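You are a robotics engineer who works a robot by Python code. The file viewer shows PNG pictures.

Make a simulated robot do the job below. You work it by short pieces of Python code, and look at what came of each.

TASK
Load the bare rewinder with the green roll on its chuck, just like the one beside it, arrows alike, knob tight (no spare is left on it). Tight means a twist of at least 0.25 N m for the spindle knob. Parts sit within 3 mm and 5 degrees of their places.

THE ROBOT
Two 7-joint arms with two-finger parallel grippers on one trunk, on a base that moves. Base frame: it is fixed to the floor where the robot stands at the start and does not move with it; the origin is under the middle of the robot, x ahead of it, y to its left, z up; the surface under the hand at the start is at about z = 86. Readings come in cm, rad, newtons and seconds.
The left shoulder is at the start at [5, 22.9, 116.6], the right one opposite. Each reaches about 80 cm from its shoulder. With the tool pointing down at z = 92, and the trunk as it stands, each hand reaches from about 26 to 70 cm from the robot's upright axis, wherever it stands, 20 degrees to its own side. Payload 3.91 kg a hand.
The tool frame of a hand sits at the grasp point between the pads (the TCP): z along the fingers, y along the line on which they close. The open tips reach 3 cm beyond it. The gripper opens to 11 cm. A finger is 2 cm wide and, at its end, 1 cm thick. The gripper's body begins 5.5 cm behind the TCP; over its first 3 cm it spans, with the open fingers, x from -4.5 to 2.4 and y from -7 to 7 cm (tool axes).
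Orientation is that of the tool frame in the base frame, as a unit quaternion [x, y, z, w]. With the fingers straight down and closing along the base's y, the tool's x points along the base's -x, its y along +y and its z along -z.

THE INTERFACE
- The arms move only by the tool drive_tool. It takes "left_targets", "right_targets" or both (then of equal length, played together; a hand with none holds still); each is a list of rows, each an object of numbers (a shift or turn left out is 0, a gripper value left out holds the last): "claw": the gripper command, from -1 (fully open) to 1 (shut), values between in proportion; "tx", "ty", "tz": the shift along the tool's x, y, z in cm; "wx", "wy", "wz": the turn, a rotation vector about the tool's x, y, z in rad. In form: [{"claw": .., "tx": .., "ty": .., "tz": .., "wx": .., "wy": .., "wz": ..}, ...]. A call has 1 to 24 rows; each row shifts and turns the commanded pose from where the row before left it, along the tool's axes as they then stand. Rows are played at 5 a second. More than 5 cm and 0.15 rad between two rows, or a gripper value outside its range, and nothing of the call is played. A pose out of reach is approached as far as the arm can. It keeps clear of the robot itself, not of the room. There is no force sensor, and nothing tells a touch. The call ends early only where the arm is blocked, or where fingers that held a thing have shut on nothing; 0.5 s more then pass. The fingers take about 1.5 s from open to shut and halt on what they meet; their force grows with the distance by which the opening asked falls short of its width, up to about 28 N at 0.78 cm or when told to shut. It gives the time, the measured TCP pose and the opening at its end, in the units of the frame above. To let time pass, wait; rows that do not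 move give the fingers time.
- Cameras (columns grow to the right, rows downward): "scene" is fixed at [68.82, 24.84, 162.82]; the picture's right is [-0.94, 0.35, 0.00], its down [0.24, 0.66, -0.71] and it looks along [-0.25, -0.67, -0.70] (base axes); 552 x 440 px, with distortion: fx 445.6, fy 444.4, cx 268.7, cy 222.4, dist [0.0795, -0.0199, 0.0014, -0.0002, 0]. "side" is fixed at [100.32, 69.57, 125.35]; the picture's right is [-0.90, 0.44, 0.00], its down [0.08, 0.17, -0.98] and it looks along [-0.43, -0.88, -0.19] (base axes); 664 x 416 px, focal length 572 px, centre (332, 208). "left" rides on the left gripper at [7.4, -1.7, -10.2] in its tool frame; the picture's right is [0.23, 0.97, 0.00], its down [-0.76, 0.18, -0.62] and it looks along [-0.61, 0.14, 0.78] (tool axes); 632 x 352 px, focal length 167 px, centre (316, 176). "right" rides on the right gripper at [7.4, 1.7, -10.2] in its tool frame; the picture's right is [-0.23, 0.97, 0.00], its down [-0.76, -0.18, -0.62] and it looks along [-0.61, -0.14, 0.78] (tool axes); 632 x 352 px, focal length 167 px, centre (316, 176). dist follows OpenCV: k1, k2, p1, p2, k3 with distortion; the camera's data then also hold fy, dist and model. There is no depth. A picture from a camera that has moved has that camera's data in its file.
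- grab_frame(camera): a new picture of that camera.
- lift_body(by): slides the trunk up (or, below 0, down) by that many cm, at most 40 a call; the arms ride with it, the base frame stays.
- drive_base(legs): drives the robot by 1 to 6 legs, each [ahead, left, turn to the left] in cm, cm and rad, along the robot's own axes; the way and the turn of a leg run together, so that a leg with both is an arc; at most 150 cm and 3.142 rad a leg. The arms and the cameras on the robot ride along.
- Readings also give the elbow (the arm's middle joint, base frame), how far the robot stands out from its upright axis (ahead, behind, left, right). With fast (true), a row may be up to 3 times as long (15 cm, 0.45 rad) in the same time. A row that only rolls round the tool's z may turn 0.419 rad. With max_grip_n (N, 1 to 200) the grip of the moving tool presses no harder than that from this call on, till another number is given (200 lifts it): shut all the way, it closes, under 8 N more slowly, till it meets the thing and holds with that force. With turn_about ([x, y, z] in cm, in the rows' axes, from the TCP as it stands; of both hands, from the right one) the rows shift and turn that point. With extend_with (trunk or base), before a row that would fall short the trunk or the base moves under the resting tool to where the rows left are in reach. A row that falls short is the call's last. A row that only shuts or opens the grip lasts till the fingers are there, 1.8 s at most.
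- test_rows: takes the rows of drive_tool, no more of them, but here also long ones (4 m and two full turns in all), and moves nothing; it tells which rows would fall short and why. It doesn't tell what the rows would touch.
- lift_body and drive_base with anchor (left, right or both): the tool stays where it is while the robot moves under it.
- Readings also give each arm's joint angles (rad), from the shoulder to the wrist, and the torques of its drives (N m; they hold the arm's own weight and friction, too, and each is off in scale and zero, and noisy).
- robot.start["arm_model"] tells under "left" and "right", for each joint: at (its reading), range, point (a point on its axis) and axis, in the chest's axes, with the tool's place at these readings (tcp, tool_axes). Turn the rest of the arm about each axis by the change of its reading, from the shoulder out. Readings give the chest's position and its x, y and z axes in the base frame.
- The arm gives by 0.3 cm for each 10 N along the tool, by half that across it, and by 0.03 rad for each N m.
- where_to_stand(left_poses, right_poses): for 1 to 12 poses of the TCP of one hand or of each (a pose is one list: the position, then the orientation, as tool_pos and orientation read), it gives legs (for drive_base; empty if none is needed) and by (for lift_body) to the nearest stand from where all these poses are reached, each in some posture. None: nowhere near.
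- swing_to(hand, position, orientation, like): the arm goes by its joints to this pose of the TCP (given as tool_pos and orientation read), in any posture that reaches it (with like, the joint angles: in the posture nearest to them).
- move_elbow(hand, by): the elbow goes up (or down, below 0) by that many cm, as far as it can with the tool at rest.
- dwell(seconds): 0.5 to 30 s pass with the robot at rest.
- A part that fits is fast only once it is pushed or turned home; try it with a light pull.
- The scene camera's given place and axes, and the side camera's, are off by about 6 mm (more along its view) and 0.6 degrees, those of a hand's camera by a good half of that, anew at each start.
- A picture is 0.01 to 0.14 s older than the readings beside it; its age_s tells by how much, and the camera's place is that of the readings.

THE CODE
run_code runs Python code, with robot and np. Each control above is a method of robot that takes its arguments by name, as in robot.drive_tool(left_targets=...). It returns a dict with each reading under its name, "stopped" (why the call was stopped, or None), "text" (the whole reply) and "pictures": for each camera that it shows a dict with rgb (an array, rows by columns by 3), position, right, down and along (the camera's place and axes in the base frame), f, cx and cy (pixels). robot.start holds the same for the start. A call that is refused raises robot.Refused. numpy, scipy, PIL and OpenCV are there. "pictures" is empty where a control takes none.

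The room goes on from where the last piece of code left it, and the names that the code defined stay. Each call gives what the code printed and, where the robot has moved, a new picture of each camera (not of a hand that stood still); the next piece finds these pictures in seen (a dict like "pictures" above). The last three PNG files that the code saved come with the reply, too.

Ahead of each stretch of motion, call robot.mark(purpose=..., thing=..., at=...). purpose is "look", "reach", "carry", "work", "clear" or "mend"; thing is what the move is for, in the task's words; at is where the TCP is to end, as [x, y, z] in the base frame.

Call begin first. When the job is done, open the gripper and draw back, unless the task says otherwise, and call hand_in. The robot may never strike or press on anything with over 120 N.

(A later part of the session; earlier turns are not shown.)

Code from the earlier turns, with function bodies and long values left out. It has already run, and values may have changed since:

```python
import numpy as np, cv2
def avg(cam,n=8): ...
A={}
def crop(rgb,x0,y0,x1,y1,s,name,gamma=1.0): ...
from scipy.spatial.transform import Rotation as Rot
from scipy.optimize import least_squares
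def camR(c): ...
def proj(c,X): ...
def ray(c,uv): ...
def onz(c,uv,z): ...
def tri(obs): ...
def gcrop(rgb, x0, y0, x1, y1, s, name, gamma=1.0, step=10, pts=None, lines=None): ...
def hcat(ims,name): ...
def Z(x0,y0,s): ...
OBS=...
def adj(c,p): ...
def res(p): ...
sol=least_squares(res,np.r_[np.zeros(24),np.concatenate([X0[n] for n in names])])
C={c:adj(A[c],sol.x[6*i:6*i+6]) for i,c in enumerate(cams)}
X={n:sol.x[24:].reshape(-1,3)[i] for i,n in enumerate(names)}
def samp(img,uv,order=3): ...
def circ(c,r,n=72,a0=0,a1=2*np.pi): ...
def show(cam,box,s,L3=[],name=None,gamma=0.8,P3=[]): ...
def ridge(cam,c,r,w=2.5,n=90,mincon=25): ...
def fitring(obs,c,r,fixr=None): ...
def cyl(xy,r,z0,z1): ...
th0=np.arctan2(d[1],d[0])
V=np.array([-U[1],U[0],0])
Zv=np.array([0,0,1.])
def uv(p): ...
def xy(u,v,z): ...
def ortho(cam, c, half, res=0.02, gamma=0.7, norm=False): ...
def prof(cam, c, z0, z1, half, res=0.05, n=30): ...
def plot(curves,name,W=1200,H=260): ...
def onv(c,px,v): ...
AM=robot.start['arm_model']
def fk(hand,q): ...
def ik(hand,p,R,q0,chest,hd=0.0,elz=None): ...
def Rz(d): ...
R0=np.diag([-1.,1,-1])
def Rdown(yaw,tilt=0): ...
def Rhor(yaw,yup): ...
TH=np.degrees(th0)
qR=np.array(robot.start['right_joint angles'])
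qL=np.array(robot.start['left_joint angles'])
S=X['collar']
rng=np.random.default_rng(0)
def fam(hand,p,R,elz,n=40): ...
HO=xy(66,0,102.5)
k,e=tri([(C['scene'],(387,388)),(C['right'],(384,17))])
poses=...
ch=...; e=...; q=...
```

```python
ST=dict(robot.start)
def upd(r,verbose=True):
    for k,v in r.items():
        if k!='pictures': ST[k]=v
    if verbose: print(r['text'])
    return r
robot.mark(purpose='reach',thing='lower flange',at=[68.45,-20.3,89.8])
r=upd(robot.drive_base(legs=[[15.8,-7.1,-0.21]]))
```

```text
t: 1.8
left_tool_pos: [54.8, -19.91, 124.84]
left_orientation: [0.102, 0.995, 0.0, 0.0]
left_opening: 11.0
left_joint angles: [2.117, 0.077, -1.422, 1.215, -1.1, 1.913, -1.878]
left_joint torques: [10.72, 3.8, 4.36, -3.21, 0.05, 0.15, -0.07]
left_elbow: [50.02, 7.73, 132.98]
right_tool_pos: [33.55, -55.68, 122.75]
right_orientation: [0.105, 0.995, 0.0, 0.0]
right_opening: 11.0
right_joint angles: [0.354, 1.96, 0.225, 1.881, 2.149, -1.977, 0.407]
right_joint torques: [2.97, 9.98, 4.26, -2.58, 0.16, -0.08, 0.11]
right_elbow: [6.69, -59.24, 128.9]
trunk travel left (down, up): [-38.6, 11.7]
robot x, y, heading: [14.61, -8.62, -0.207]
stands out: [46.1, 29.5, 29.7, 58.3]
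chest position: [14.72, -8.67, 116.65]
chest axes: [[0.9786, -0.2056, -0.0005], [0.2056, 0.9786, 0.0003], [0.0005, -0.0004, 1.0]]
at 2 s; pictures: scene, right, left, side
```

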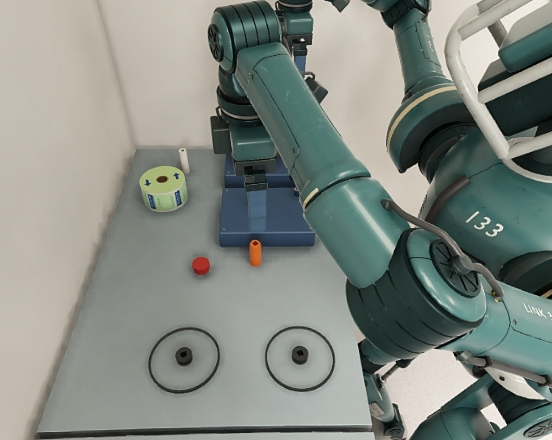

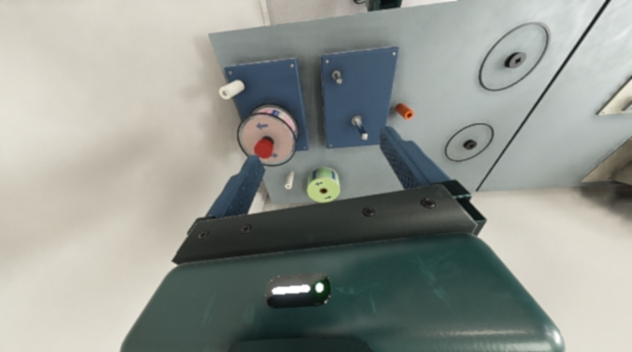

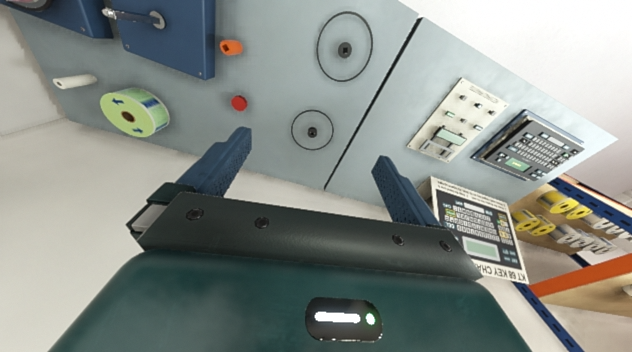

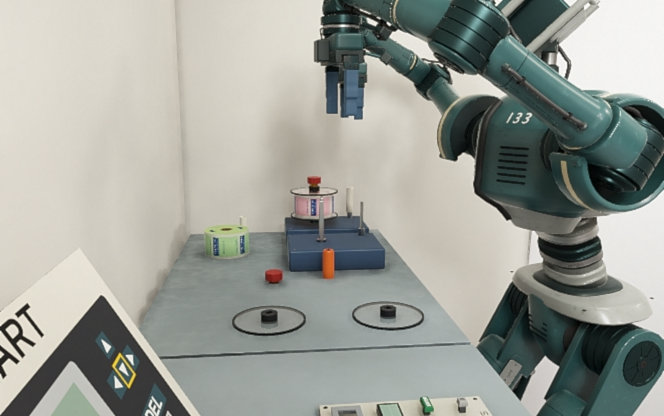

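```python
VIEWS=[]  # dict(cam=name, pic, tp, tR, obs)
def pose(h,st=None):
    st=st or ST; return np.array(st[h+'_tool_pos'],float),Rot.from_quat(st[h+'_orientation']).as_matrix()
CAL={'scene':sol.x[0:6].copy(),'side':sol.x[6:12].copy(),'left':np.zeros(6),'right':np.zeros(6)}
def vcam(v,cal=None,dp=None):
    cal=(cal or CAL)[v['cam']]
    if v['cam'] in('scene','side'): return adj(v['pic'],cal)
    dp=v.get('dp',np.zeros(6)) if dp is None else dp
    c=adj(v['pic'],np.r_[v['tR']@cal[:3],v['tR']@cal[3:]])
    return adj(c,np.r_[dp[:3]+np.cross(dp[3:],c['position']-v['tp']),dp[3:]])
def mkview(cam,pic=None,st=None,n=6):
    if pic is None: pic,_=avg(cam,n)
    v=dict(cam=cam,pic=pic,obs={})
    if cam in('left','right'): v['tp'],v['tR']=pose(cam,st)
    return v
def img_of(c): return c['f32'] if 'f32' in c else c['rgb'].astype(float)
def rect(c,cen,half,res):
    t=np.arange(-half,half+1e-9,res); gx,gy=np.meshgrid(t,-t)
    q=proj(c,np.stack([gx+cen[0],gy+cen[1],0*gx+cen[2]],-1).reshape(-1,3))
    im=img_of(c); ok=(q[:,0]>1).all()&(q[:,1]>1).all()&(q[:,0]<im.shape[1]-1).all()&(q[:,1]<im.shape[0]-1).all()&((np.array(cen)-c['position'])@c['along']>0)
    return gx,gy,samp(im@[.3,.59,.11],q).reshape(gx.shape),ok
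BL=dict(A=(.62,1),B=(.62,1),C=(.62,1),D=(.62,1),B2=(.62,1),C2=(.62,1),chuck=(.95,-1),F1=(1.0,-1),F2=(1.0,-1),roll=(2.2,-1),white=(.7,-1),whiteM=(.7,-1))
def blob(c,cen,r,sg):
    cen=np.array(cen,float)
    for it in range(6):
        gx,gy,g,ok=rect(c,cen,r,r/20)
        if not ok: return None
        rr=np.hypot(gx,gy); g=g*sg; bg=np.median(g[(rr>.82*r)&(rr<=r)]); pk=np.percentile(g[rr<.7*r],97)
        w=np.clip((g-bg)/(pk-bg+1e-6)-.25,0,.4)*(rr<=r)
        if pk-bg<8: return None
        cen[:2]+=[(w*gx).sum()/w.sum(),(w*gy).sum()/w.sum()]
    return proj(c,cen)[0],cen
def auto(v,ns,tol=.45):
    c=vcam(v)
    for n in ns:
        b=blob(c,X[n],*BL[n])
        if b is not None and np.linalg.norm(b[1]-X[n])<tol: v['obs'][n]=(b[0],.25)
        else: print('miss',v['cam'],n,None if b is None else b[1]-X[n])
TOOLOBS=[] # (fixed cam name, uv, tp, tR, point in tool, sigma, view or None)
def BA(verbose=True):
    ns=sorted({n for v in VIEWS for n in v['obs']}); hv=[v for v in VIEWS if 'tp' in v]; cn=list(CAL)
    def unpack(p): return {c:p[6*i:6*i+6] for i,c in enumerate(cn)},p[24:24+6*len(hv)].reshape(-1,6),p[24+6*len(hv):].reshape(-1,3)
    idx={id(v):i for i,v in enumerate(hv)}
    def f(p,rep=False):
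        cal,dps,Xs=unpack(p); o=[]
        for c in cn:
            s=1 if c in('scene','side') else .55; o+=[cal[c][:3]/(.4*s),cal[c][3:]/(.007*s)]
        o+=[(dps/[.06,.06,.06,.0012,.0012,.0012]).ravel()]
        for k,v in enumerate(VIEWS):
            if not v['obs']: continue
            c=vcam(v,cal,dps[idx[id(v)]] if 'tp' in v else None); kk=list(v['obs'])
            e=proj(c,Xs[[ns.index(n) for n in kk]])-np.array([v['obs'][n][0] for n in kk]); sg=np.array([v['obs'][n][1] for n in kk])[:,None]
            o.append((e/sg).ravel())
            if rep: print(k,v['cam'],'rms %.2f'%np.sqrt((e**2).mean()),{n:np.round(x,1).tolist() for n,x,s_ in zip(kk,e,sg) if np.abs(x).max()>2.4*s_[0]})
        for cname,uv_,v,pt,sg in TOOLOBS:
            d=dps[idx[id(v)]]; e=proj(adj(A[cname],cal[cname]),v['tp']+d[:3]+v['tR']@pt)[0]-uv_; o.append(e/sg)
            if rep: print('tool',cname,e)
        zs=Xs[[ns.index(n) for n in('A','B','C','D','B2','C2')],2]; o.append((zs-zs.mean())/.02)
        return np.concatenate(o)
    p0=np.concatenate([CAL[c] for c in cn]+[v.get('dp',np.zeros(6)) for v in hv]+[X[n] for n in ns])
    s=least_squares(f,p0,loss='soft_l1',f_scale=2,x_scale='jac'); cal,dps,Xs=unpack(s.x)
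    CAL.update(cal)
    for v,d in zip(hv,dps): v['dp']=d
    for n,x in zip(ns,Xs): X[n]=x
    for c in('scene','side'): C[c]=adj(A[c],CAL[c])
    if verbose:
        f(s.x,True); sd=np.sqrt(np.diag(np.linalg.inv(s.jac.T@s.jac))); sc,_,sx=unpack(sd)
        for c in cn: print(c,cal[c]*[1,1,1,57.3,57.3,57.3],sc[c]*[1,1,1,57.3,57.3,57.3])
        for n,x,e in zip(ns,Xs,sx): print(n,x,e,end=' | ')
        print()
for c in ['scene','side','left','right']:
    v=mkview(c,A[c],robot.start); v['obs']={n:(np.array(q),.35 if n not in('tip','pin','knobM','knob') else .8) for n,q in OBS[c].items()}; VIEWS.append(v)
BA(False)
auto(VIEWS[0],['A','B','C','D','B2','C2','chuck','F1','F2','roll','white','whiteM']); auto(VIEWS[2],['C','D','chuck','F1','roll']); auto(VIEWS[3],['A','B','C','D','B2','roll'])
vl=mkview('left'); vr=mkview('right'); VIEWS+=[vl,vr]
auto(vl,['C','D','C2','chuck','F1','F2','roll','white']); auto(vr,['A','B','C','D','B2','C2','chuck','F1','F2','roll','whiteM'])
BA()
cl=vcam(vl); cr=vcam(vr)
hcat([ortho(cl,X['F1'],2,.01,.5),ortho(cl,X['F2'],2,.01,.5),ortho(cl,X['chuck'],2,.01),ortho(cl,X['collar'],2,.01)],'a.png')
hcat([gcrop(img_of(cl),95,0,175,40,10,None),gcrop(img_of(cr),340,108,380,148,14,None)],'b.png')
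```

```text
miss right roll [0.82 0.04 0.  ]
miss right F2 [0.56 0.24 0.  ]
0 scene rms 0.20 {}
1 side rms 0.27 {}
2 left rms 0.23 {}
3 right rms 0.33 {'C': [0.0, -0.6]}
4 left rms 0.17 {}
5 right rms 0.30 {'C': [1.2, 0.0]}
scene [-0.2  -0.37  0.04 -0.13 -0.03 -0.21] [0.25 0.24 0.27 0.15 0.15 0.12]
side [ 0.05  0.4  -0.03  0.07 -0.08 -0.09] [0.3  0.34 0.29 0.13 0.19 0.12]
left [-0.1   0.01  0.23 -0.35 -0.07 -0.05] [0.17 0.16 0.18 0.15 0.17 0.12]
right [ 0.14 -0.04 -0.22  0.28 -0.08  0.04] [0.17 0.17 0.19 0.15 0.16 0.12]
A [ 30.32 -51.85  91.16] [0.17 0.18 0.23] | B [ 34.87 -39.08  91.17] [0.17 0.17 0.23] | B2 [ 27.84 -58.82  91.17] [0.18 0.19 0.23] | C [ 53.35 -45.77  91.16] [0.18 0.18 0.23] | C2 [ 46.35 -65.4   91.16] [0.19 0.21 0.23] | D [ 48.78 -58.54  91.17] [0.18 0.2  0.23] | F1 [ 48.5  -13.19  87.73] [0.18 0.18 0.22] | F2 [ 68.62 -20.44  87.76] [0.2  0.19 0.22] | chuck [ 48.52 -38.01  92.39] [0.17 0.17 0.22] | collar [ 44.65 -49.97  91.6 ] [0.18 0.19 0.24] | knob [ 60.42 -39.93  88.45] [0.21 0.24 0.28] | knobM [ 37.53 -69.61 103.52] [0.22 0.31 0.29] | pin [ 33.08 -51.08  99.52] [0.2  0.24 0.28] | roll [ 63.05 -66.89  92.34] [0.21 0.22 0.25] | tip [ 44.52 -49.82 101.83] [0.18 0.23 0.25] | white [ 55.7  -76.09  93.23] [0.2  0.29 0.27] | whiteM [ 26.05 -70.85  99.87] [0.18 0.24 0.26] |
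at 2 s; pictures: a.png, b.png
```

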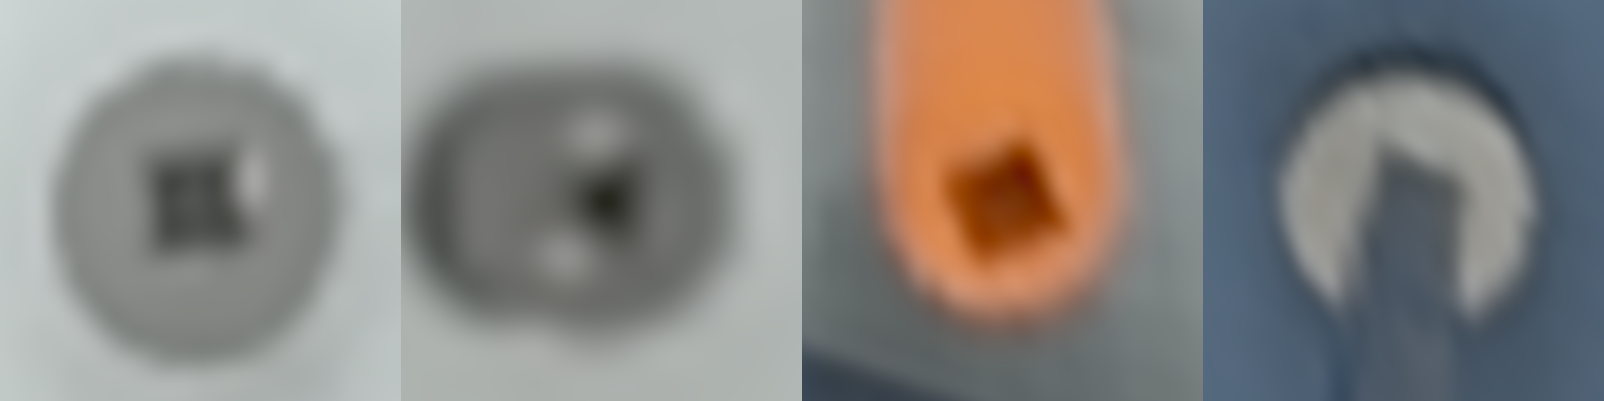

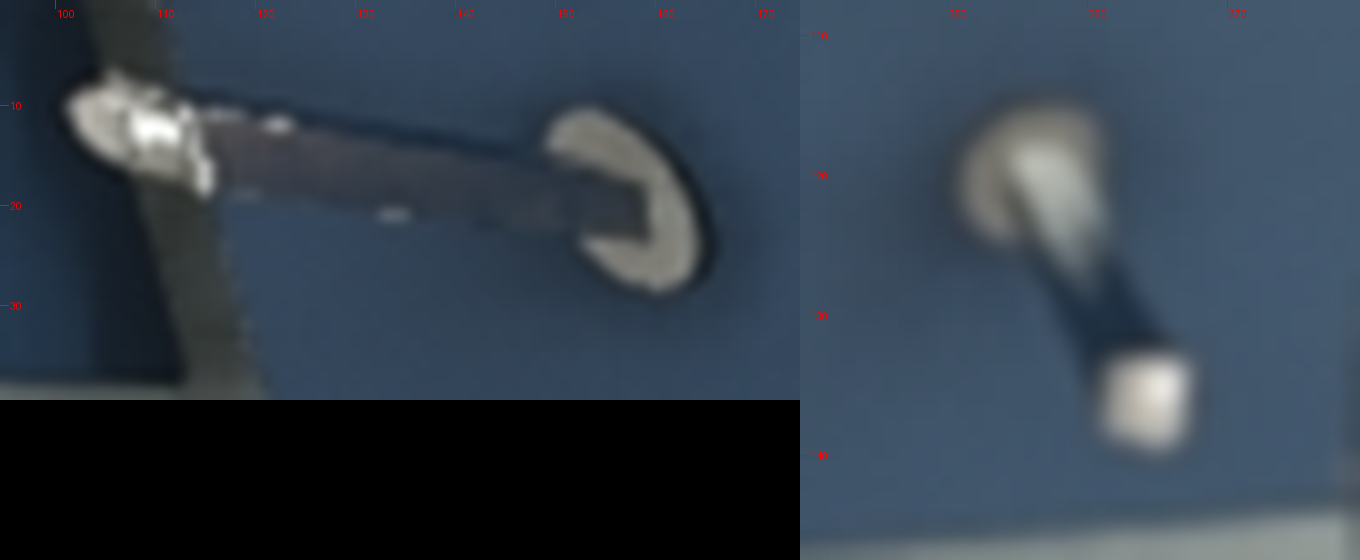

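```python
del vl['obs']['F2']; del vr['obs']['C']
def chest(): return np.array(ST['chest position']),ST['robot x, y, heading'][2]
def jpath(hand,q0,q1,n=6):
    ch,hd=chest(); Rc=Rot.from_euler('z',hd).as_matrix()
    for t in np.linspace(0,1,n):
        p,R,pts,_=fk(hand,q0+t*(q1-q0)); print('  tcp',uv(Rc@p+ch),'z',Rc@R[:,2],'elbow',uv(Rc@pts[3]+ch),'wrist',uv(Rc@pts[5]+ch))
HO=xy(65,-1,102.5); PSI=-72
pw=HO-16*Rz(PSI)[:,0]
qLw,e,el=ik('left',pw,Rhor(PSI,-1),np.array([1.8,1.1,-2.2,2.2,-1.6,-.55,-1.68]),*chest()); print(qLw,e)
jpath('left',np.array(ST['left_joint angles']),qLw)
pF=np.r_[X['F2'][:2],96]
qRh,e,el=ik('right',pF,Rdown(-15),np.array([1.52,0.02,-1.46,.98,1.47,-1.64,1.]),*chest()); print(qRh,e)
jpath('right',np.array(ST['right_joint angles']),qRh)
```

```text
[ 1.7   1.11 -2.29  2.27 -1.56 -0.52 -1.9 ] 0.00011892404684801002
  tcp [ 58.34  -0.25 124.98] z [ 0. -0. -1.] elbow [ 44.68  24.2  133.04] wrist [ 58.33  -0.25 143.98]
  tcp [ 64.93   1.68 117.78] z [ 0.11 -0.29 -0.95] elbow [ 44.58  30.57 130.15] wrist [ 61.17   6.16 135.86]
  tcp [ 68.14   4.39 110.69] z [ 0.18 -0.53 -0.83] elbow [ 43.02  36.5  126.77] wrist [ 61.51  12.8  126.38]
  tcp [ 66.99   6.91 104.73] z [ 0.2  -0.75 -0.63] elbow [ 39.99  41.72 123.26] wrist [ 58.56  19.   116.72]
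  tcp [ 62.05   9.02 101.6 ] z [ 0.22 -0.91 -0.35] elbow [ 35.58  45.98 119.99] wrist [ 52.28  23.88 108.31]
  tcp [ 55.21  11.65 102.5 ] z [ 0.31 -0.95  0.  ] elbow [ 30.03  49.06 117.32] wrist [ 43.57  26.68 102.51]
[ 1.49  0.08 -1.47  1.03  1.45 -1.61  1.  ] 2.6048252363690396e-05
  tcp [ 50.5  -41.13 122.67] z [ 0.  0. -1.] elbow [ 26.42 -53.76 128.74] wrist [ 50.46 -41.16 141.67]
  tcp [ 56.93 -43.31 113.51] z [ 0.12  0.32 -0.94] elbow [ 30.66 -55.68 117.92] wrist [ 56.91 -49.84 131.35]
  tcp [ 64.36 -36.56 103.9 ] z [ 0.09  0.52 -0.85] elbow [ 38.46 -52.27 109.81] wrist [ 66.12 -46.45 120.03]
  tcp [ 69.75 -22.96  97.68] z [-0.04  0.55 -0.84] elbow [ 47.21 -44.33 106.66] wrist [ 73.95 -32.48 113.58]
  tcp [71.47 -8.03 95.31] z [-0.12  0.36 -0.92] elbow [ 53.75 -33.45 108.7 ] wrist [ 76.   -13.67 112.88]
  tcp [71.5   3.94 96.  ] z [-0. -0. -1.] elbow [ 55.63 -21.59 114.21] wrist [ 71.49   3.94 115.  ]
at 2 s; pictures: none, as the robot has not moved
```

```python
pF=np.r_[X['F2'][:2],106]-[2,2,0]
qRh,e,el=ik('right',pF,Rdown(-15),np.array([1.6,0.1,-1.46,1.1,1.47,-1.7,1.]),*chest()); print(qRh,e)
jpath('right',np.array(ST['right_joint angles']),qRh)
def quat(R): return Rot.from_matrix(R).as_quat().tolist()
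robot.mark(purpose='reach',thing='lower flange (left hand readies to take it by the rim)',at=pw.tolist())
r=upd(robot.swing_to(hand='left',position=pw.tolist(),orientation=quat(Rhor(PSI,-1)),like=qLw.tolist()))
print(pw)
```

```text
[ 1.64  0.17 -1.39  1.16  1.56 -1.77  1.04] 2.39507984984266e-05
  tcp [ 50.5  -41.13 122.67] z [ 0.  0. -1.] elbow [ 26.42 -53.76 128.74] wrist [ 50.46 -41.16 141.67]
  tcp [ 55.88 -43.05 115.07] z [ 0.12  0.31 -0.94] elbow [ 30.3  -55.72 118.43] wrist [ 55.79 -49.3  133.02]
  tcp [ 62.91 -36.81 107.88] z [ 0.09  0.5  -0.86] elbow [ 38.12 -52.73 111.12] wrist [ 64.45 -46.44 124.19]
  tcp [ 68.55 -24.31 104.29] z [-0.02  0.53 -0.85] elbow [ 47.12 -45.51 109.08] wrist [ 72.36 -33.71 120.36]
  tcp [ 70.63 -10.22 104.15] z [-0.1   0.36 -0.93] elbow [ 53.88 -35.46 112.4 ] wrist [ 74.72 -15.94 121.8 ]
  tcp [ 70.29   1.38 106.  ] z [-0. -0. -1.] elbow [ 55.83 -24.31 119.1 ] wrist [ 70.29   1.38 125.  ]
t: 5.4
left_tool_pos: [56.01, -7.78, 102.41]
left_orientation: [-0.113, 0.698, -0.698, 0.112]
left_opening: 11.0
left_joint angles: [1.681, 1.108, -2.272, 2.265, -1.56, -0.518, -1.909]
left_joint torques: [7.2, 0.58, 5.13, 2.48, -0.1, -1.2, -0.04]
left_elbow: [44.62, 35.93, 117.3]
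right_tool_pos: [33.55, -55.67, 122.77]
right_orientation: [0.105, 0.995, 0.0, 0.0]
right_opening: 11.0
right_joint angles: [0.356, 1.957, 0.222, 1.885, 2.145, -1.977, 0.41]
right_joint torques: [3.08, 10.47, 4.29, -2.63, 0.19, -0.09, 0.12]
right_elbow: [6.76, -59.41, 128.89]
trunk travel left (down, up): [-38.6, 11.7]
robot x, y, heading: [14.66, -8.65, -0.207]
stands out: [42.5, 29.5, 56.9, 58.4]
chest position: [14.72, -8.63, 116.77]
chest axes: [[0.9786, -0.2058, 0.0], [0.2058, 0.9786, 0.0], [0.0, 0.0, 1.0]]
[ 55.9   -7.68 102.5 ]
at 5 s; pictures: scene, left, side
```

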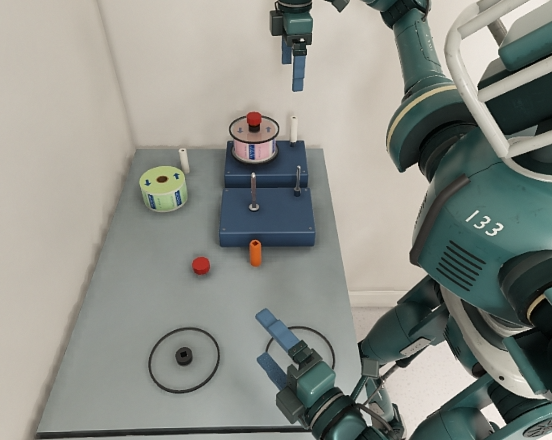

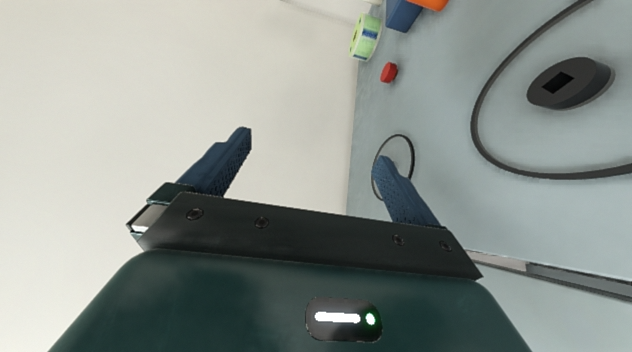

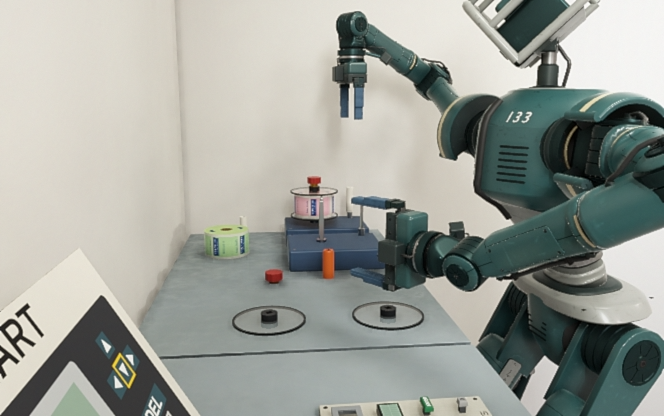

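```python
vl2=mkview('left'); VIEWS.append(vl2); auto(vl2,['F1'],tol=.8)
S1={c:avg(c,6)[0] for c in('scene','side')}
pF=np.r_[X['F2'][:2],109]-[2.5,2.5,0]
qRh,e,el=ik('right',pF,Rdown(-15),np.array([1.68,0.2,-1.39,1.2,1.56,-1.8,1.04]),*chest()); print(qRh,e)
robot.mark(purpose='reach',thing='lower flange',at=[X['F2'][0],X['F2'][1],89.8])
r=upd(robot.swing_to(hand='right',position=pF.tolist(),orientation=quat(Rdown(-15)),like=qRh.tolist()))
print(pF)
```

```text
[ 1.69  0.18 -1.37  1.16  1.59 -1.82  1.04] 1.2649911419946054e-05
t: 9.3
left_tool_pos: [55.83, -7.81, 102.51]
left_orientation: [-0.112, 0.698, -0.698, 0.111]
left_opening: 11.0
left_joint angles: [1.686, 1.112, -2.272, 2.271, -1.557, -0.515, -1.909]
left_joint torques: [7.45, 0.03, 4.69, 2.29, -0.11, -1.01, 0.0]
left_elbow: [44.77, 36.02, 117.2]
right_tool_pos: [66.11, -22.94, 108.98]
right_orientation: [0.131, 0.991, 0.001, 0.0]
right_opening: 11.0
right_joint angles: [1.719, 0.19, -1.424, 1.155, 1.639, -1.785, 1.04]
right_joint torques: [15.45, 0.75, 4.97, -0.13, 0.07, -0.14, 0.09]
right_elbow: [44.2, -41.71, 121.41]
trunk travel left (down, up): [-38.6, 11.7]
robot x, y, heading: [14.66, -8.65, -0.207]
stands out: [58.0, 29.5, 56.9, 33.5]
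chest position: [14.8, -8.64, 116.7]
chest axes: [[0.9786, -0.2058, 0.0], [0.2058, 0.9786, -0.0001], [0.0, 0.0001, 1.0]]
[ 66.12 -22.94 109.  ]
at 9 s; pictures: scene, right, side
```

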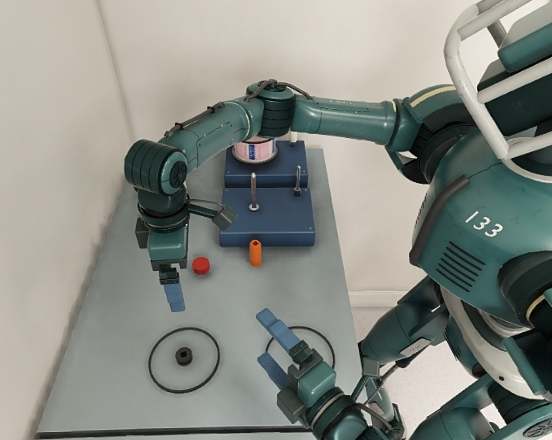

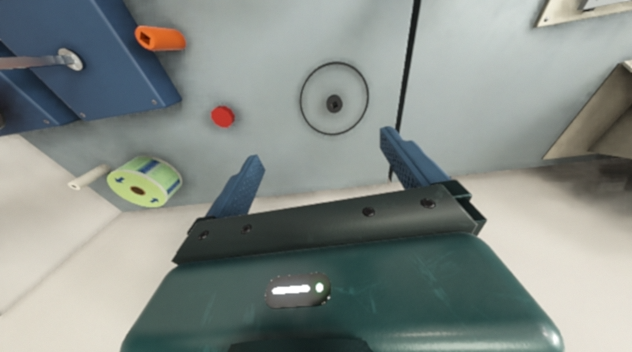

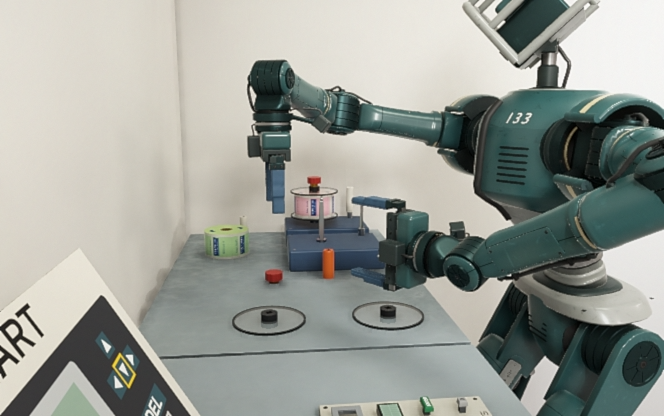

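```python
vr2=mkview('right'); VIEWS.append(vr2); auto(vr2,['C','D','chuck','F2','roll'],tol=.7)
BA()
S2={c:avg(c,6)[0] for c in('scene','side')}
def fixed(c,pic=None):
    d=dict(C[c]); pic=pic or avg(c,5)[0]; d['f32']=img_of(pic); d['rgb']=pic['rgb']; return d
def fingers(p,R,op,tip=3.0):
    L=[]
    for s in(1,-1):
        y=s*op/2; y2=y+s*1.0
        L.append(p+np.array([[-1,y,-1],[-1,y,tip],[1,y,tip],[1,y,-1]])@R.T); L.append(p+np.array([[-1,y,tip],[-1,y2,tip],[1,y2,tip],[1,y,tip]])@R.T)
    return L
Lr=fingers(pF,pose('right')[1],11); Ll=fingers(np.array([55.92,-7.77,102.47]),pose('left')[1],11)
sc=fixed('scene',S2['scene']); sd_=fixed('side',S2['side'])
hcat([show(sc,(155,270,200,320),12,Lr),show(sc,(245,300,305,385),10,Ll)],'a.png')
hcat([show(sd_,(260,180,300,220),14,Lr),show(sd_,(340,188,400,288),9,Ll)],'b.png')
cr=vcam(vr2,dp=np.zeros(6)); cl=vcam(vl2,dp=np.zeros(6)); Lr=fingers(vr2['tp'],vr2['tR'],11); Ll=fingers(vl2['tp'],vl2['tR'],11)
hcat([show(cr,(230,145,275,200),8,Lr),show(cr,(370,115,415,170),8,Lr),show(cl,(215,115,260,170),8,Ll),show(cl,(362,145,407,200),8,Ll)],'c.png')
```

```text
0 scene rms 0.20 {}
1 side rms 0.26 {}
2 left rms 0.25 {}
3 right rms 0.33 {'C': [0.2, -0.6]}
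4 left rms 0.14 {}
5 right rms 0.14 {}
6 left rms 0.01 {}
7 right rms 0.14 {}
scene [-0.1  -0.43 -0.11 -0.26 -0.05 -0.37] [0.24 0.19 0.25 0.14 0.14 0.1 ]
side [ 0.19  0.2  -0.2  -0.04 -0.19 -0.21] [0.29 0.27 0.27 0.13 0.18 0.1 ]
left [-0.17 -0.09  0.33 -0.23 -0.08  0.16] [0.15 0.15 0.09 0.13 0.13 0.1 ]
right [ 0.24 -0.1  -0.24  0.41 -0.    0.3 ] [0.16 0.14 0.11 0.11 0.13 0.1 ]
A [ 30.18 -52.05  91.08] [0.16 0.15 0.12] | B [ 34.79 -39.27  91.09] [0.16 0.15 0.12] | B2 [ 27.66 -59.04  91.09] [0.17 0.16 0.12] | C [ 53.26 -45.99  91.09] [0.16 0.15 0.12] | C2 [ 46.2  -65.72  91.09] [0.17 0.17 0.12] | D [ 48.68 -58.84  91.08] [0.16 0.16 0.12] | F1 [ 48.53 -13.42  87.58] [0.16 0.15 0.1 ] | F2 [ 68.62 -20.69  87.66] [0.16 0.15 0.13] | chuck [ 48.48 -38.27  92.29] [0.16 0.14 0.1 ] | collar [ 44.55 -50.22  91.51] [0.16 0.16 0.13] | knob [ 60.36 -40.22  88.36] [0.19 0.22 0.2 ] | knobM [ 37.34 -69.89 103.47] [0.2  0.27 0.22] | pin [ 32.96 -51.29  99.43] [0.2  0.22 0.2 ] | roll [ 62.91 -67.24  92.3 ] [0.17 0.17 0.14] | tip [ 44.42 -50.05 101.77] [0.17 0.21 0.17] | white [ 55.53 -76.44  93.19] [0.18 0.24 0.18] | whiteM [ 25.83 -71.12  99.79] [0.17 0.18 0.16] |
at 9 s; pictures: a.png, b.png, c.png
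```

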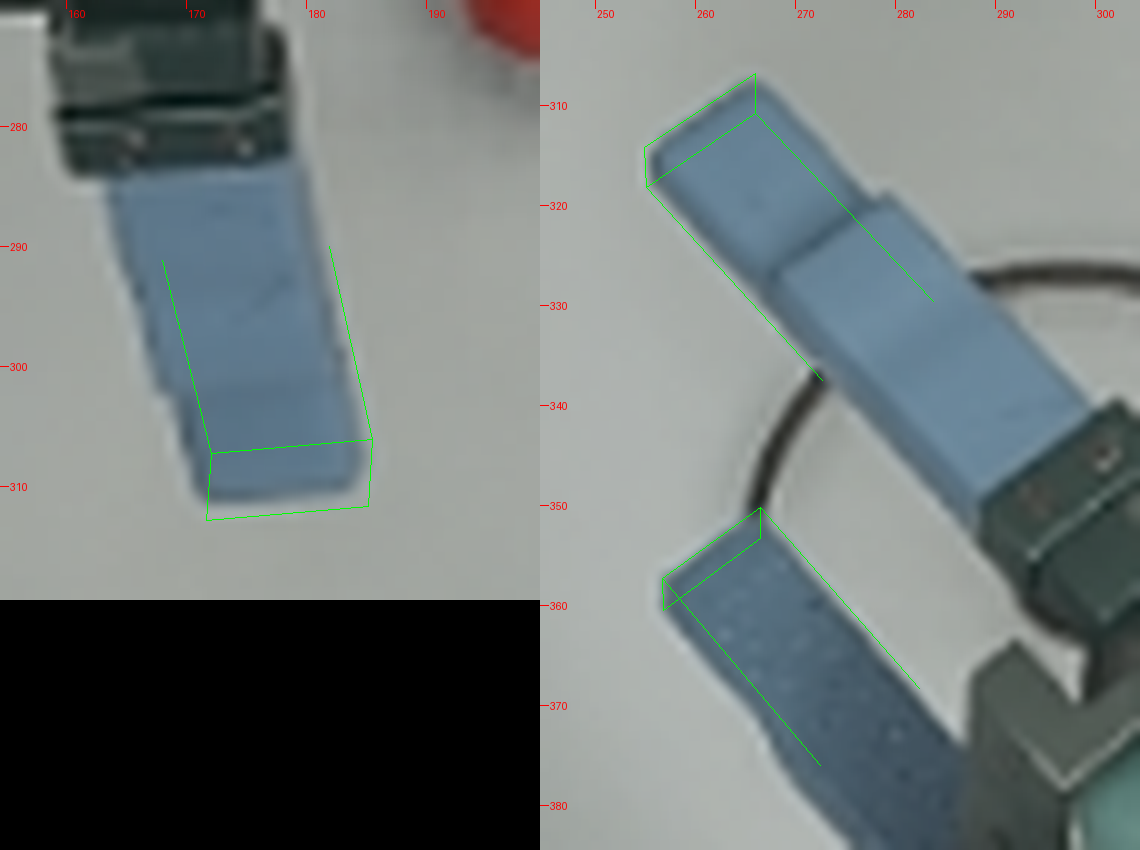

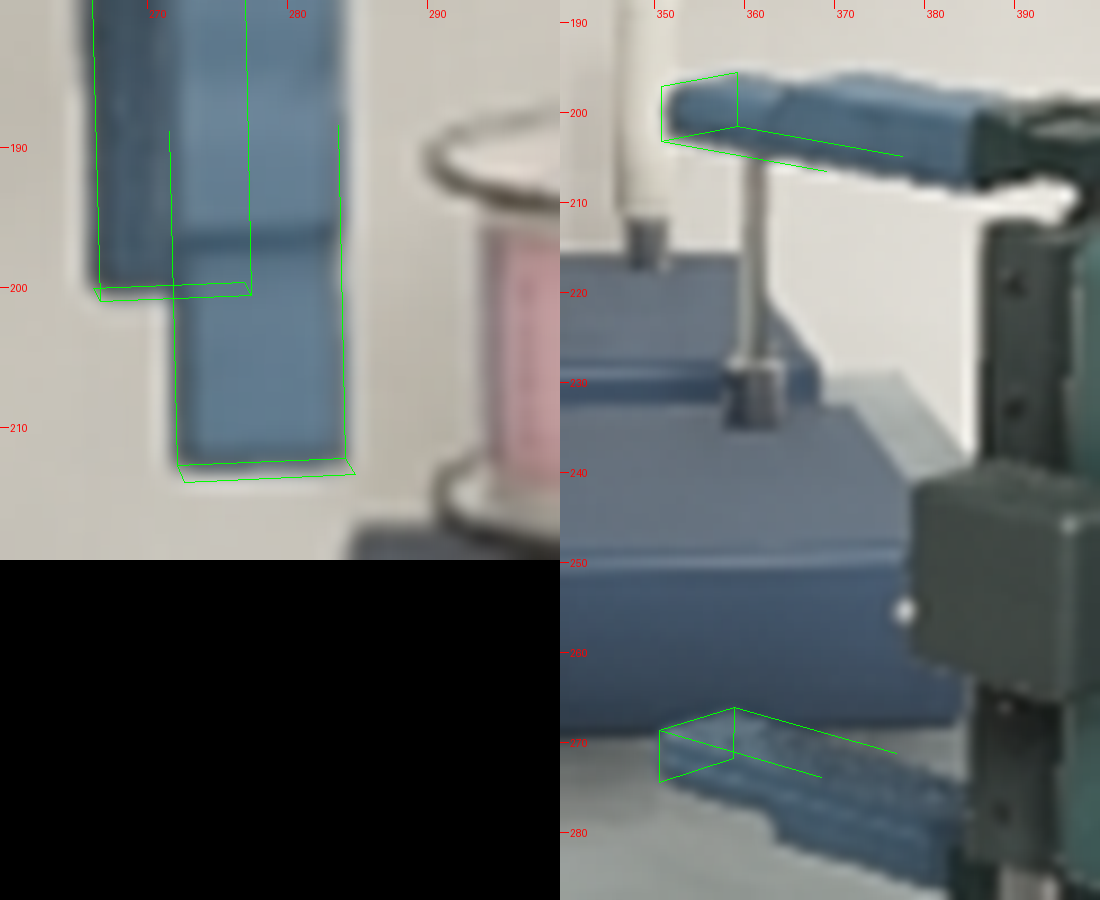

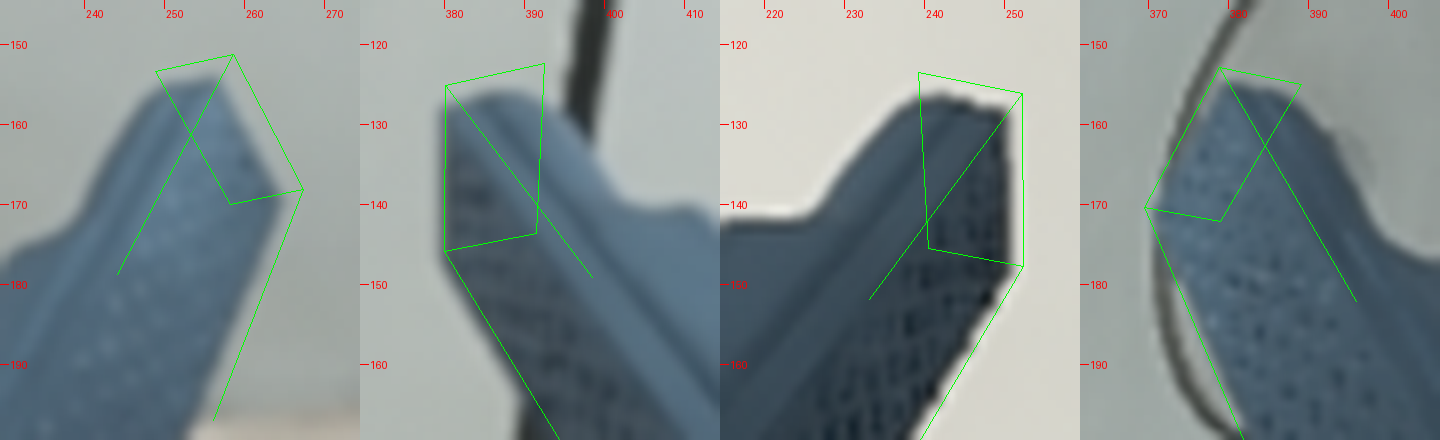

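```python
FING={'right':[((1,-1),(257.2,154.3)),((-1,-1),(265.5,170.4)),((1,1),(379.8,127.75)),((-1,1),(379.9,147.3))],'left':[((1,-1),(251.3,128.1)),((-1,-1),(251.6,148.8)),((1,1),(379.6,154.9)),((-1,1),(371.4,170.9))]}
FP=np.array([1.,5.5,2.95])
def BA(verbose=True):
    global FP
    ns=sorted({n for v in VIEWS for n in v['obs']}); hv=[v for v in VIEWS if 'tp' in v]; cn=list(CAL)
    def unpack(p): return {c:p[6*i:6*i+6] for i,c in enumerate(cn)},p[24:24+6*len(hv)].reshape(-1,6),p[24+6*len(hv):-3].reshape(-1,3)
    idx={id(v):i for i,v in enumerate(hv)}
    def f(p,rep=False):
        cal,dps,Xs=unpack(p); o=[]; fp=p[-3:]
        for c in cn:
            s=1 if c in('scene','side') else .55; o+=[cal[c][:3]/(.4*s),cal[c][3:]/(.007*s)]
        o+=[(dps/[.06,.06,.06,.0012,.0012,.0012]).ravel(),(fp-[1,5.5,2.95])/[.05,.05,.06]]
        for k,v in enumerate(VIEWS):
            if not v['obs']: continue
            c=vcam(v,cal,dps[idx[id(v)]] if 'tp' in v else None); kk=list(v['obs'])
            e=proj(c,Xs[[ns.index(n) for n in kk]])-np.array([v['obs'][n][0] for n in kk]); sg=np.array([v['obs'][n][1] for n in kk])[:,None]
            o.append((e/sg).ravel())
            if rep: print(k,v['cam'],'rms %.2f'%np.sqrt((e**2).mean()),{n:np.round(x,1).tolist() for n,x,s_ in zip(kk,e,sg) if np.abs(x).max()>2.4*s_[0]},end='; ')
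        for h,v in(('left',VIEWS[2]),('right',VIEWS[3])):
            c=vcam(v,cal,np.zeros(6)); e=proj(c,v['tp']+np.array([[a*fp[0],b*fp[1],fp[2]] for (a,b),_ in FING[h]])@v['tR'].T)-np.array([q for _,q in FING[h]]); o.append(e.ravel()/.6)
            if rep: print('fing %.2f'%e.std(),end='; ')
        zs=Xs[[ns.index(n) for n in('A','B','C','D','B2','C2')],2]; o.append((zs-zs.mean())/.02)
        return np.concatenate(o)
    p0=np.concatenate([CAL[c] for c in cn]+[v.get('dp',np.zeros(6)) for v in hv]+[X[n] for n in ns]+[FP])
    s=least_squares(f,p0,loss='soft_l1',f_scale=2,x_scale='jac'); cal,dps,Xs=unpack(s.x); FP=s.x[-3:]
    CAL.update(cal)
    for v,d in zip(hv,dps): v['dp']=d
    for n,x in zip(ns,Xs): X[n]=x
    for c in('scene','side'): C[c]=adj(A[c],CAL[c])
    if verbose:
        f(s.x,True); print(FP); sd=np.sqrt(np.diag(np.linalg.inv(s.jac.T@s.jac))); sc,_,sx=unpack(sd)
        for c in cn: print(c,cal[c]*[1,1,1,57.3,57.3,57.3],sc[c]*[1,1,1,57.3,57.3,57.3])
        for n,x,e in zip(ns,Xs,sx): print(n,x,'%.2f'%e.max(),end=' | ')
        print()
BA()
from scipy.spatial.transform import Slerp
from scipy.interpolate import PchipInterpolator
CMD={'right':(pF.copy(),Rdown(-15)),'left':(pw.copy(),Rhor(PSI,-1))}
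def claw(op): return float(np.clip(1-2*op/11,-1,1))
def plan(h,wps,step=3.5,rstep=.12,n=None,rollstep=None):
    # smooth path through waypoints [(p,R),...]; eased in and out
    P=np.array([CMD[h][0]]+[np.array(w[0],float) for w in wps]); Rs=Rot.from_matrix(np.array([CMD[h][1]]+[w[1] for w in wps]))
    seg=[max(np.linalg.norm(P[i+1]-P[i])/step,(Rs[i].inv()*Rs[i+1]).magnitude()/rstep,1e-3) for i in range(len(P)-1)]
    T=np.r_[0,np.cumsum(seg)]; n=n or max(1,int(np.ceil(T[-1]*1.15+.3)))
    w=np.minimum(1,np.minimum(np.arange(1,n+1),np.arange(n,0,-1))/2.2); t=np.minimum(np.cumsum(w)/w.sum()*T[-1],T[-1])
    return list(zip(PchipInterpolator(T,P)(t),Slerp(T,Rs)(t).as_matrix()))
def torows(h,poses,op=None):
    p,R=CMD[h]; rows=[]
    for i,(p1,R1) in enumerate(poses):
        d=R.T@(p1-p); w=Rot.from_matrix(R.T@R1).as_rotvec(); row=dict(zip(['tx','ty','tz','wx','wy','wz'],[round(float(a),5) for a in np.r_[d,w]]))
        o=op.get(i) if isinstance(op,dict) else op
        if o is not None: row['claw']=claw(o)
        rows.append(row); p,R=p1,R1
    return rows
def report(h):
    p,R=pose(h); print(h,'t',ST['t'],'pos',p,'err',p-CMD[h][0],'roterr deg',np.degrees(Rot.from_matrix(R@CMD[h][1].T).as_rotvec()),'open',ST[h+'_opening'],'elbow uv',uv(np.array(ST[h+'_elbow'])),'\n   q',ST[h+'_joint angles'],'tau',ST[h+'_joint torques'],'chest z',ST['chest position'][2])
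def go(right=None,left=None,rop=None,lop=None,test=False,**kw):
    a={}
    if right: a['right_targets']=torows('right',right,rop)
    if left: a['left_targets']=torows('left',left,lop)
    if test: print(robot.test_rows(**a)['text']); return
    r=upd(robot.drive_tool(**a,**kw),False)
    for h,ps in(('right',right),('left',left)):
        if ps: CMD[h]=(np.array(ps[-1][0]),ps[-1][1]); report(h)
    if r['stopped']: print('STOPPED',r['text'])
    return r
def hold(h,n=1): return [CMD[h]]*n
r=go(right=plan('right',[(np.r_[X['F2'][:2],92.0],Rdown(-15))]),rop=4.6)
print(r['text'])
```

```text
0 scene rms 0.20 {}; 1 side rms 0.26 {}; 2 left rms 0.25 {}; 3 right rms 0.32 {'C': [0.2, -0.6]}; 4 left rms 0.14 {}; 5 right rms 0.14 {}; 6 left rms 0.03 {}; 7 right rms 0.13 {}; fing 0.27; fing 0.23; [0.95 5.55 2.93]
scene [-0.06 -0.42 -0.15 -0.23 -0.06 -0.37] [0.22 0.15 0.25 0.13 0.14 0.09]
side [ 0.21  0.19 -0.19 -0.01 -0.2  -0.21] [0.28 0.25 0.27 0.12 0.18 0.1 ]
left [-0.2  -0.02  0.36 -0.27 -0.1   0.18] [0.06 0.04 0.07 0.1  0.12 0.1 ]
right [ 0.13  0.   -0.19  0.39  0.05  0.33] [0.06 0.04 0.08 0.1  0.12 0.1 ]
A [ 30.25 -51.95  91.05] 0.10 | B [ 34.86 -39.17  91.05] 0.10 | B2 [ 27.73 -58.93  91.05] 0.10 | C [ 53.32 -45.9   91.05] 0.09 | C2 [ 46.25 -65.6   91.05] 0.10 | D [ 48.74 -58.74  91.05] 0.10 | F1 [ 48.59 -13.34  87.56] 0.09 | F2 [ 68.67 -20.61  87.65] 0.11 | chuck [ 48.54 -38.18  92.25] 0.09 | collar [ 44.61 -50.12  91.47] 0.12 | knob [ 60.41 -40.13  88.33] 0.19 | knobM [ 37.41 -69.78 103.41] 0.24 | pin [ 33.03 -51.18  99.39] 0.19 | roll [ 62.96 -67.14  92.25] 0.12 | tip [ 44.47 -49.95 101.73] 0.17 | white [ 55.57 -76.33  93.14] 0.20 | whiteM [ 25.9  -71.01  99.73] 0.15 | 
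right t 10.9 pos [ 68.55 -20.41  91.87] err [-0.12  0.2  -0.13] roterr deg [0.04 0.34 0.07] open 4.6 elbow uv [ 55.54 -21.51 112.88] 
   q [1.445, 0.08, -1.55, 1.016, 1.463, -1.515, 0.991] tau [15.95, 0.26, 4.7, 0.93, 0.1, -0.02, 0.18] chest z 116.74
t: 10.9
left_tool_pos: [55.83, -7.82, 102.52]
left_orientation: [-0.112, 0.698, -0.698, 0.111]
left_opening: 11.0
left_joint angles: [1.684, 1.11, -2.272, 2.271, -1.559, -0.515, -1.911]
left_joint torques: [7.4, -0.19, 4.39, 1.91, -0.18, -1.04, 0.04]
left_elbow: [44.77, 36.02, 117.2]
right_tool_pos: [68.55, -20.41, 91.87]
right_orientation: [0.13, 0.992, 0.0, -0.003]
right_opening: 4.6
right_joint angles: [1.445, 0.08, -1.55, 1.016, 1.463, -1.515, 0.991]
right_joint torques: [15.95, 0.26, 4.7, 0.93, 0.1, -0.02, 0.18]
right_elbow: [45.01, -39.0, 112.88]
right joints allow a turn about the tool's z of: [1.92, -3.84]
trunk travel left (down, up): [-38.6, 11.7]
robot x, y, heading: [14.66, -8.65, -0.207]
stands out: [59.9, 29.5, 56.9, 29.7]
chest position: [14.79, -8.65, 116.74]
chest axes: [[0.9786, -0.2058, 0.0001], [0.2058, 0.9786, 0.0], [-0.0001, 0.0, 1.0]]
at 11 s; pictures: scene, right, side
```

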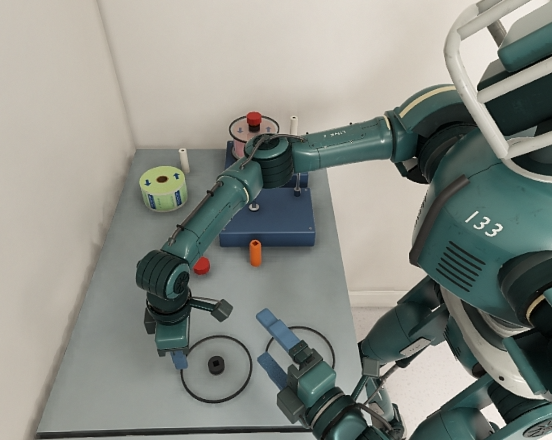

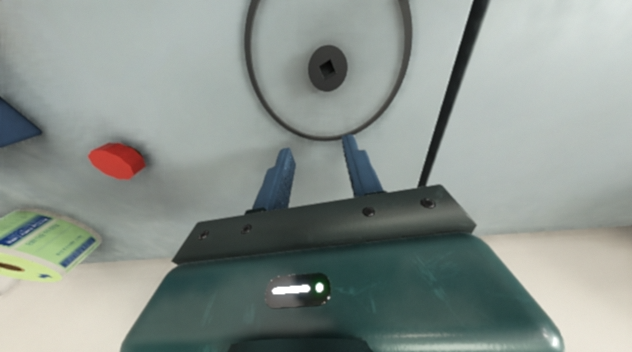

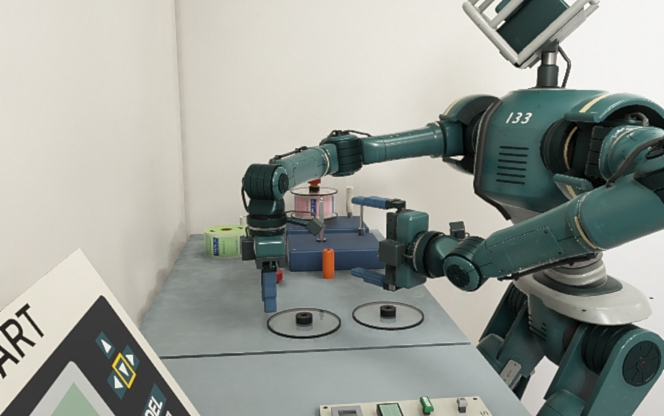

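```python
vr3=mkview('right'); cr=vcam(vr3); vs=mkview('scene'); vd=mkview('side'); sc=vcam(vs); sd_=vcam(vd)
X['F2b'],e=tri([(cr,(328,68)),(sc,(216.5,364)),(sd_,(304.5,316))]); print(X['F2b'],e); BL['F2b']=(1.0,-1)
auto(vr3,['F2b'],.6); auto(vs,['F2b','chuck','roll','white','B','C'],.6); vl3=mkview('left'); VIEWS+=[vr3,vs]
BA()
cr=vcam(vr3); sc=vcam(vs); sd_=vcam(vd); cl=vcam(vl3)
p=np.r_[X['F2b'][:2],86.3,6.3]
for it in range(3):
    obs=[(c,ridge(c,p[:3],p[3],w=3)) for c in (sc,sd_)]; p,e=fitring(obs,p[:3],p[3])
print('ring',p,e)
def sq(c,a,yaw): return np.array(c)+np.array([[1,1,0],[-1,1,0],[-1,-1,0],[1,-1,0],[1,1,0]])*a/2@Rz(yaw).T
L=cyl(X['F2b'],1.4,86.4,87.6)+cyl(X['F2b'],6.4,86.0,86.4)
hcat([ortho(cr,X['F2b'],2,.007,.5),show(cr,(235,0,425,150),4.5,L)],'a.png')
hcat([gcrop(img_of(cl),300,0,632,250,3,None),gcrop(img_of(cr),80,135,155,190,8,None)],'b.png')
```

```text
[ 63.49 -16.87  87.35] [array([0.7, 0.5]), array([ 0.3, -0.4]), array([-0. ,  0.2])]
0 scene rms 0.20 {}; 1 side rms 0.26 {}; 2 left rms 0.24 {}; 3 right rms 0.32 {}; 4 left rms 0.15 {}; 5 right rms 0.14 {}; 6 left rms 0.02 {}; 7 right rms 0.15 {}; 8 right rms 0.04 {}; 9 scene rms 0.19 {}; fing 0.27; fing 0.21; [0.95 5.56 2.93]
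scene [-0.1  -0.38 -0.24 -0.26 -0.01 -0.33] [0.2  0.14 0.24 0.13 0.13 0.09]
side [ 0.15  0.19 -0.23 -0.01 -0.15 -0.2 ] [0.27 0.25 0.27 0.12 0.18 0.1 ]
left [-0.2  -0.03  0.34 -0.29 -0.05  0.16] [0.06 0.04 0.07 0.1  0.11 0.09]
right [ 0.11 -0.   -0.2   0.37  0.11  0.31] [0.06 0.04 0.08 0.1  0.12 0.1 ]
A [ 30.22 -51.93  91.07] 0.10 | B [ 34.83 -39.17  91.07] 0.09 | B2 [ 27.71 -58.91  91.07] 0.10 | C [ 53.29 -45.88  91.07] 0.09 | C2 [ 46.22 -65.56  91.07] 0.10 | D [ 48.7  -58.7   91.06] 0.09 | F1 [ 48.54 -13.33  87.58] 0.09 | F2 [ 68.6  -20.58  87.65] 0.11 | F2b [ 63.49 -16.93  87.28] 0.20 | chuck [ 48.49 -38.15  92.26] 0.09 | collar [ 44.57 -50.09  91.48] 0.12 | knob [ 60.36 -40.09  88.33] 0.19 | knobM [ 37.39 -69.74 103.43] 0.24 | pin [ 33.01 -51.16  99.41] 0.19 | roll [ 62.92 -67.09  92.25] 0.12 | tip [ 44.44 -49.93 101.74] 0.17 | white [ 55.54 -76.28  93.14] 0.19 | whiteM [ 25.89 -70.98  99.76] 0.15 | 
ring [ 63.56 -16.73  86.29   6.36] 0.2762269169832283
at 11 s; pictures: a.png, b.png
```

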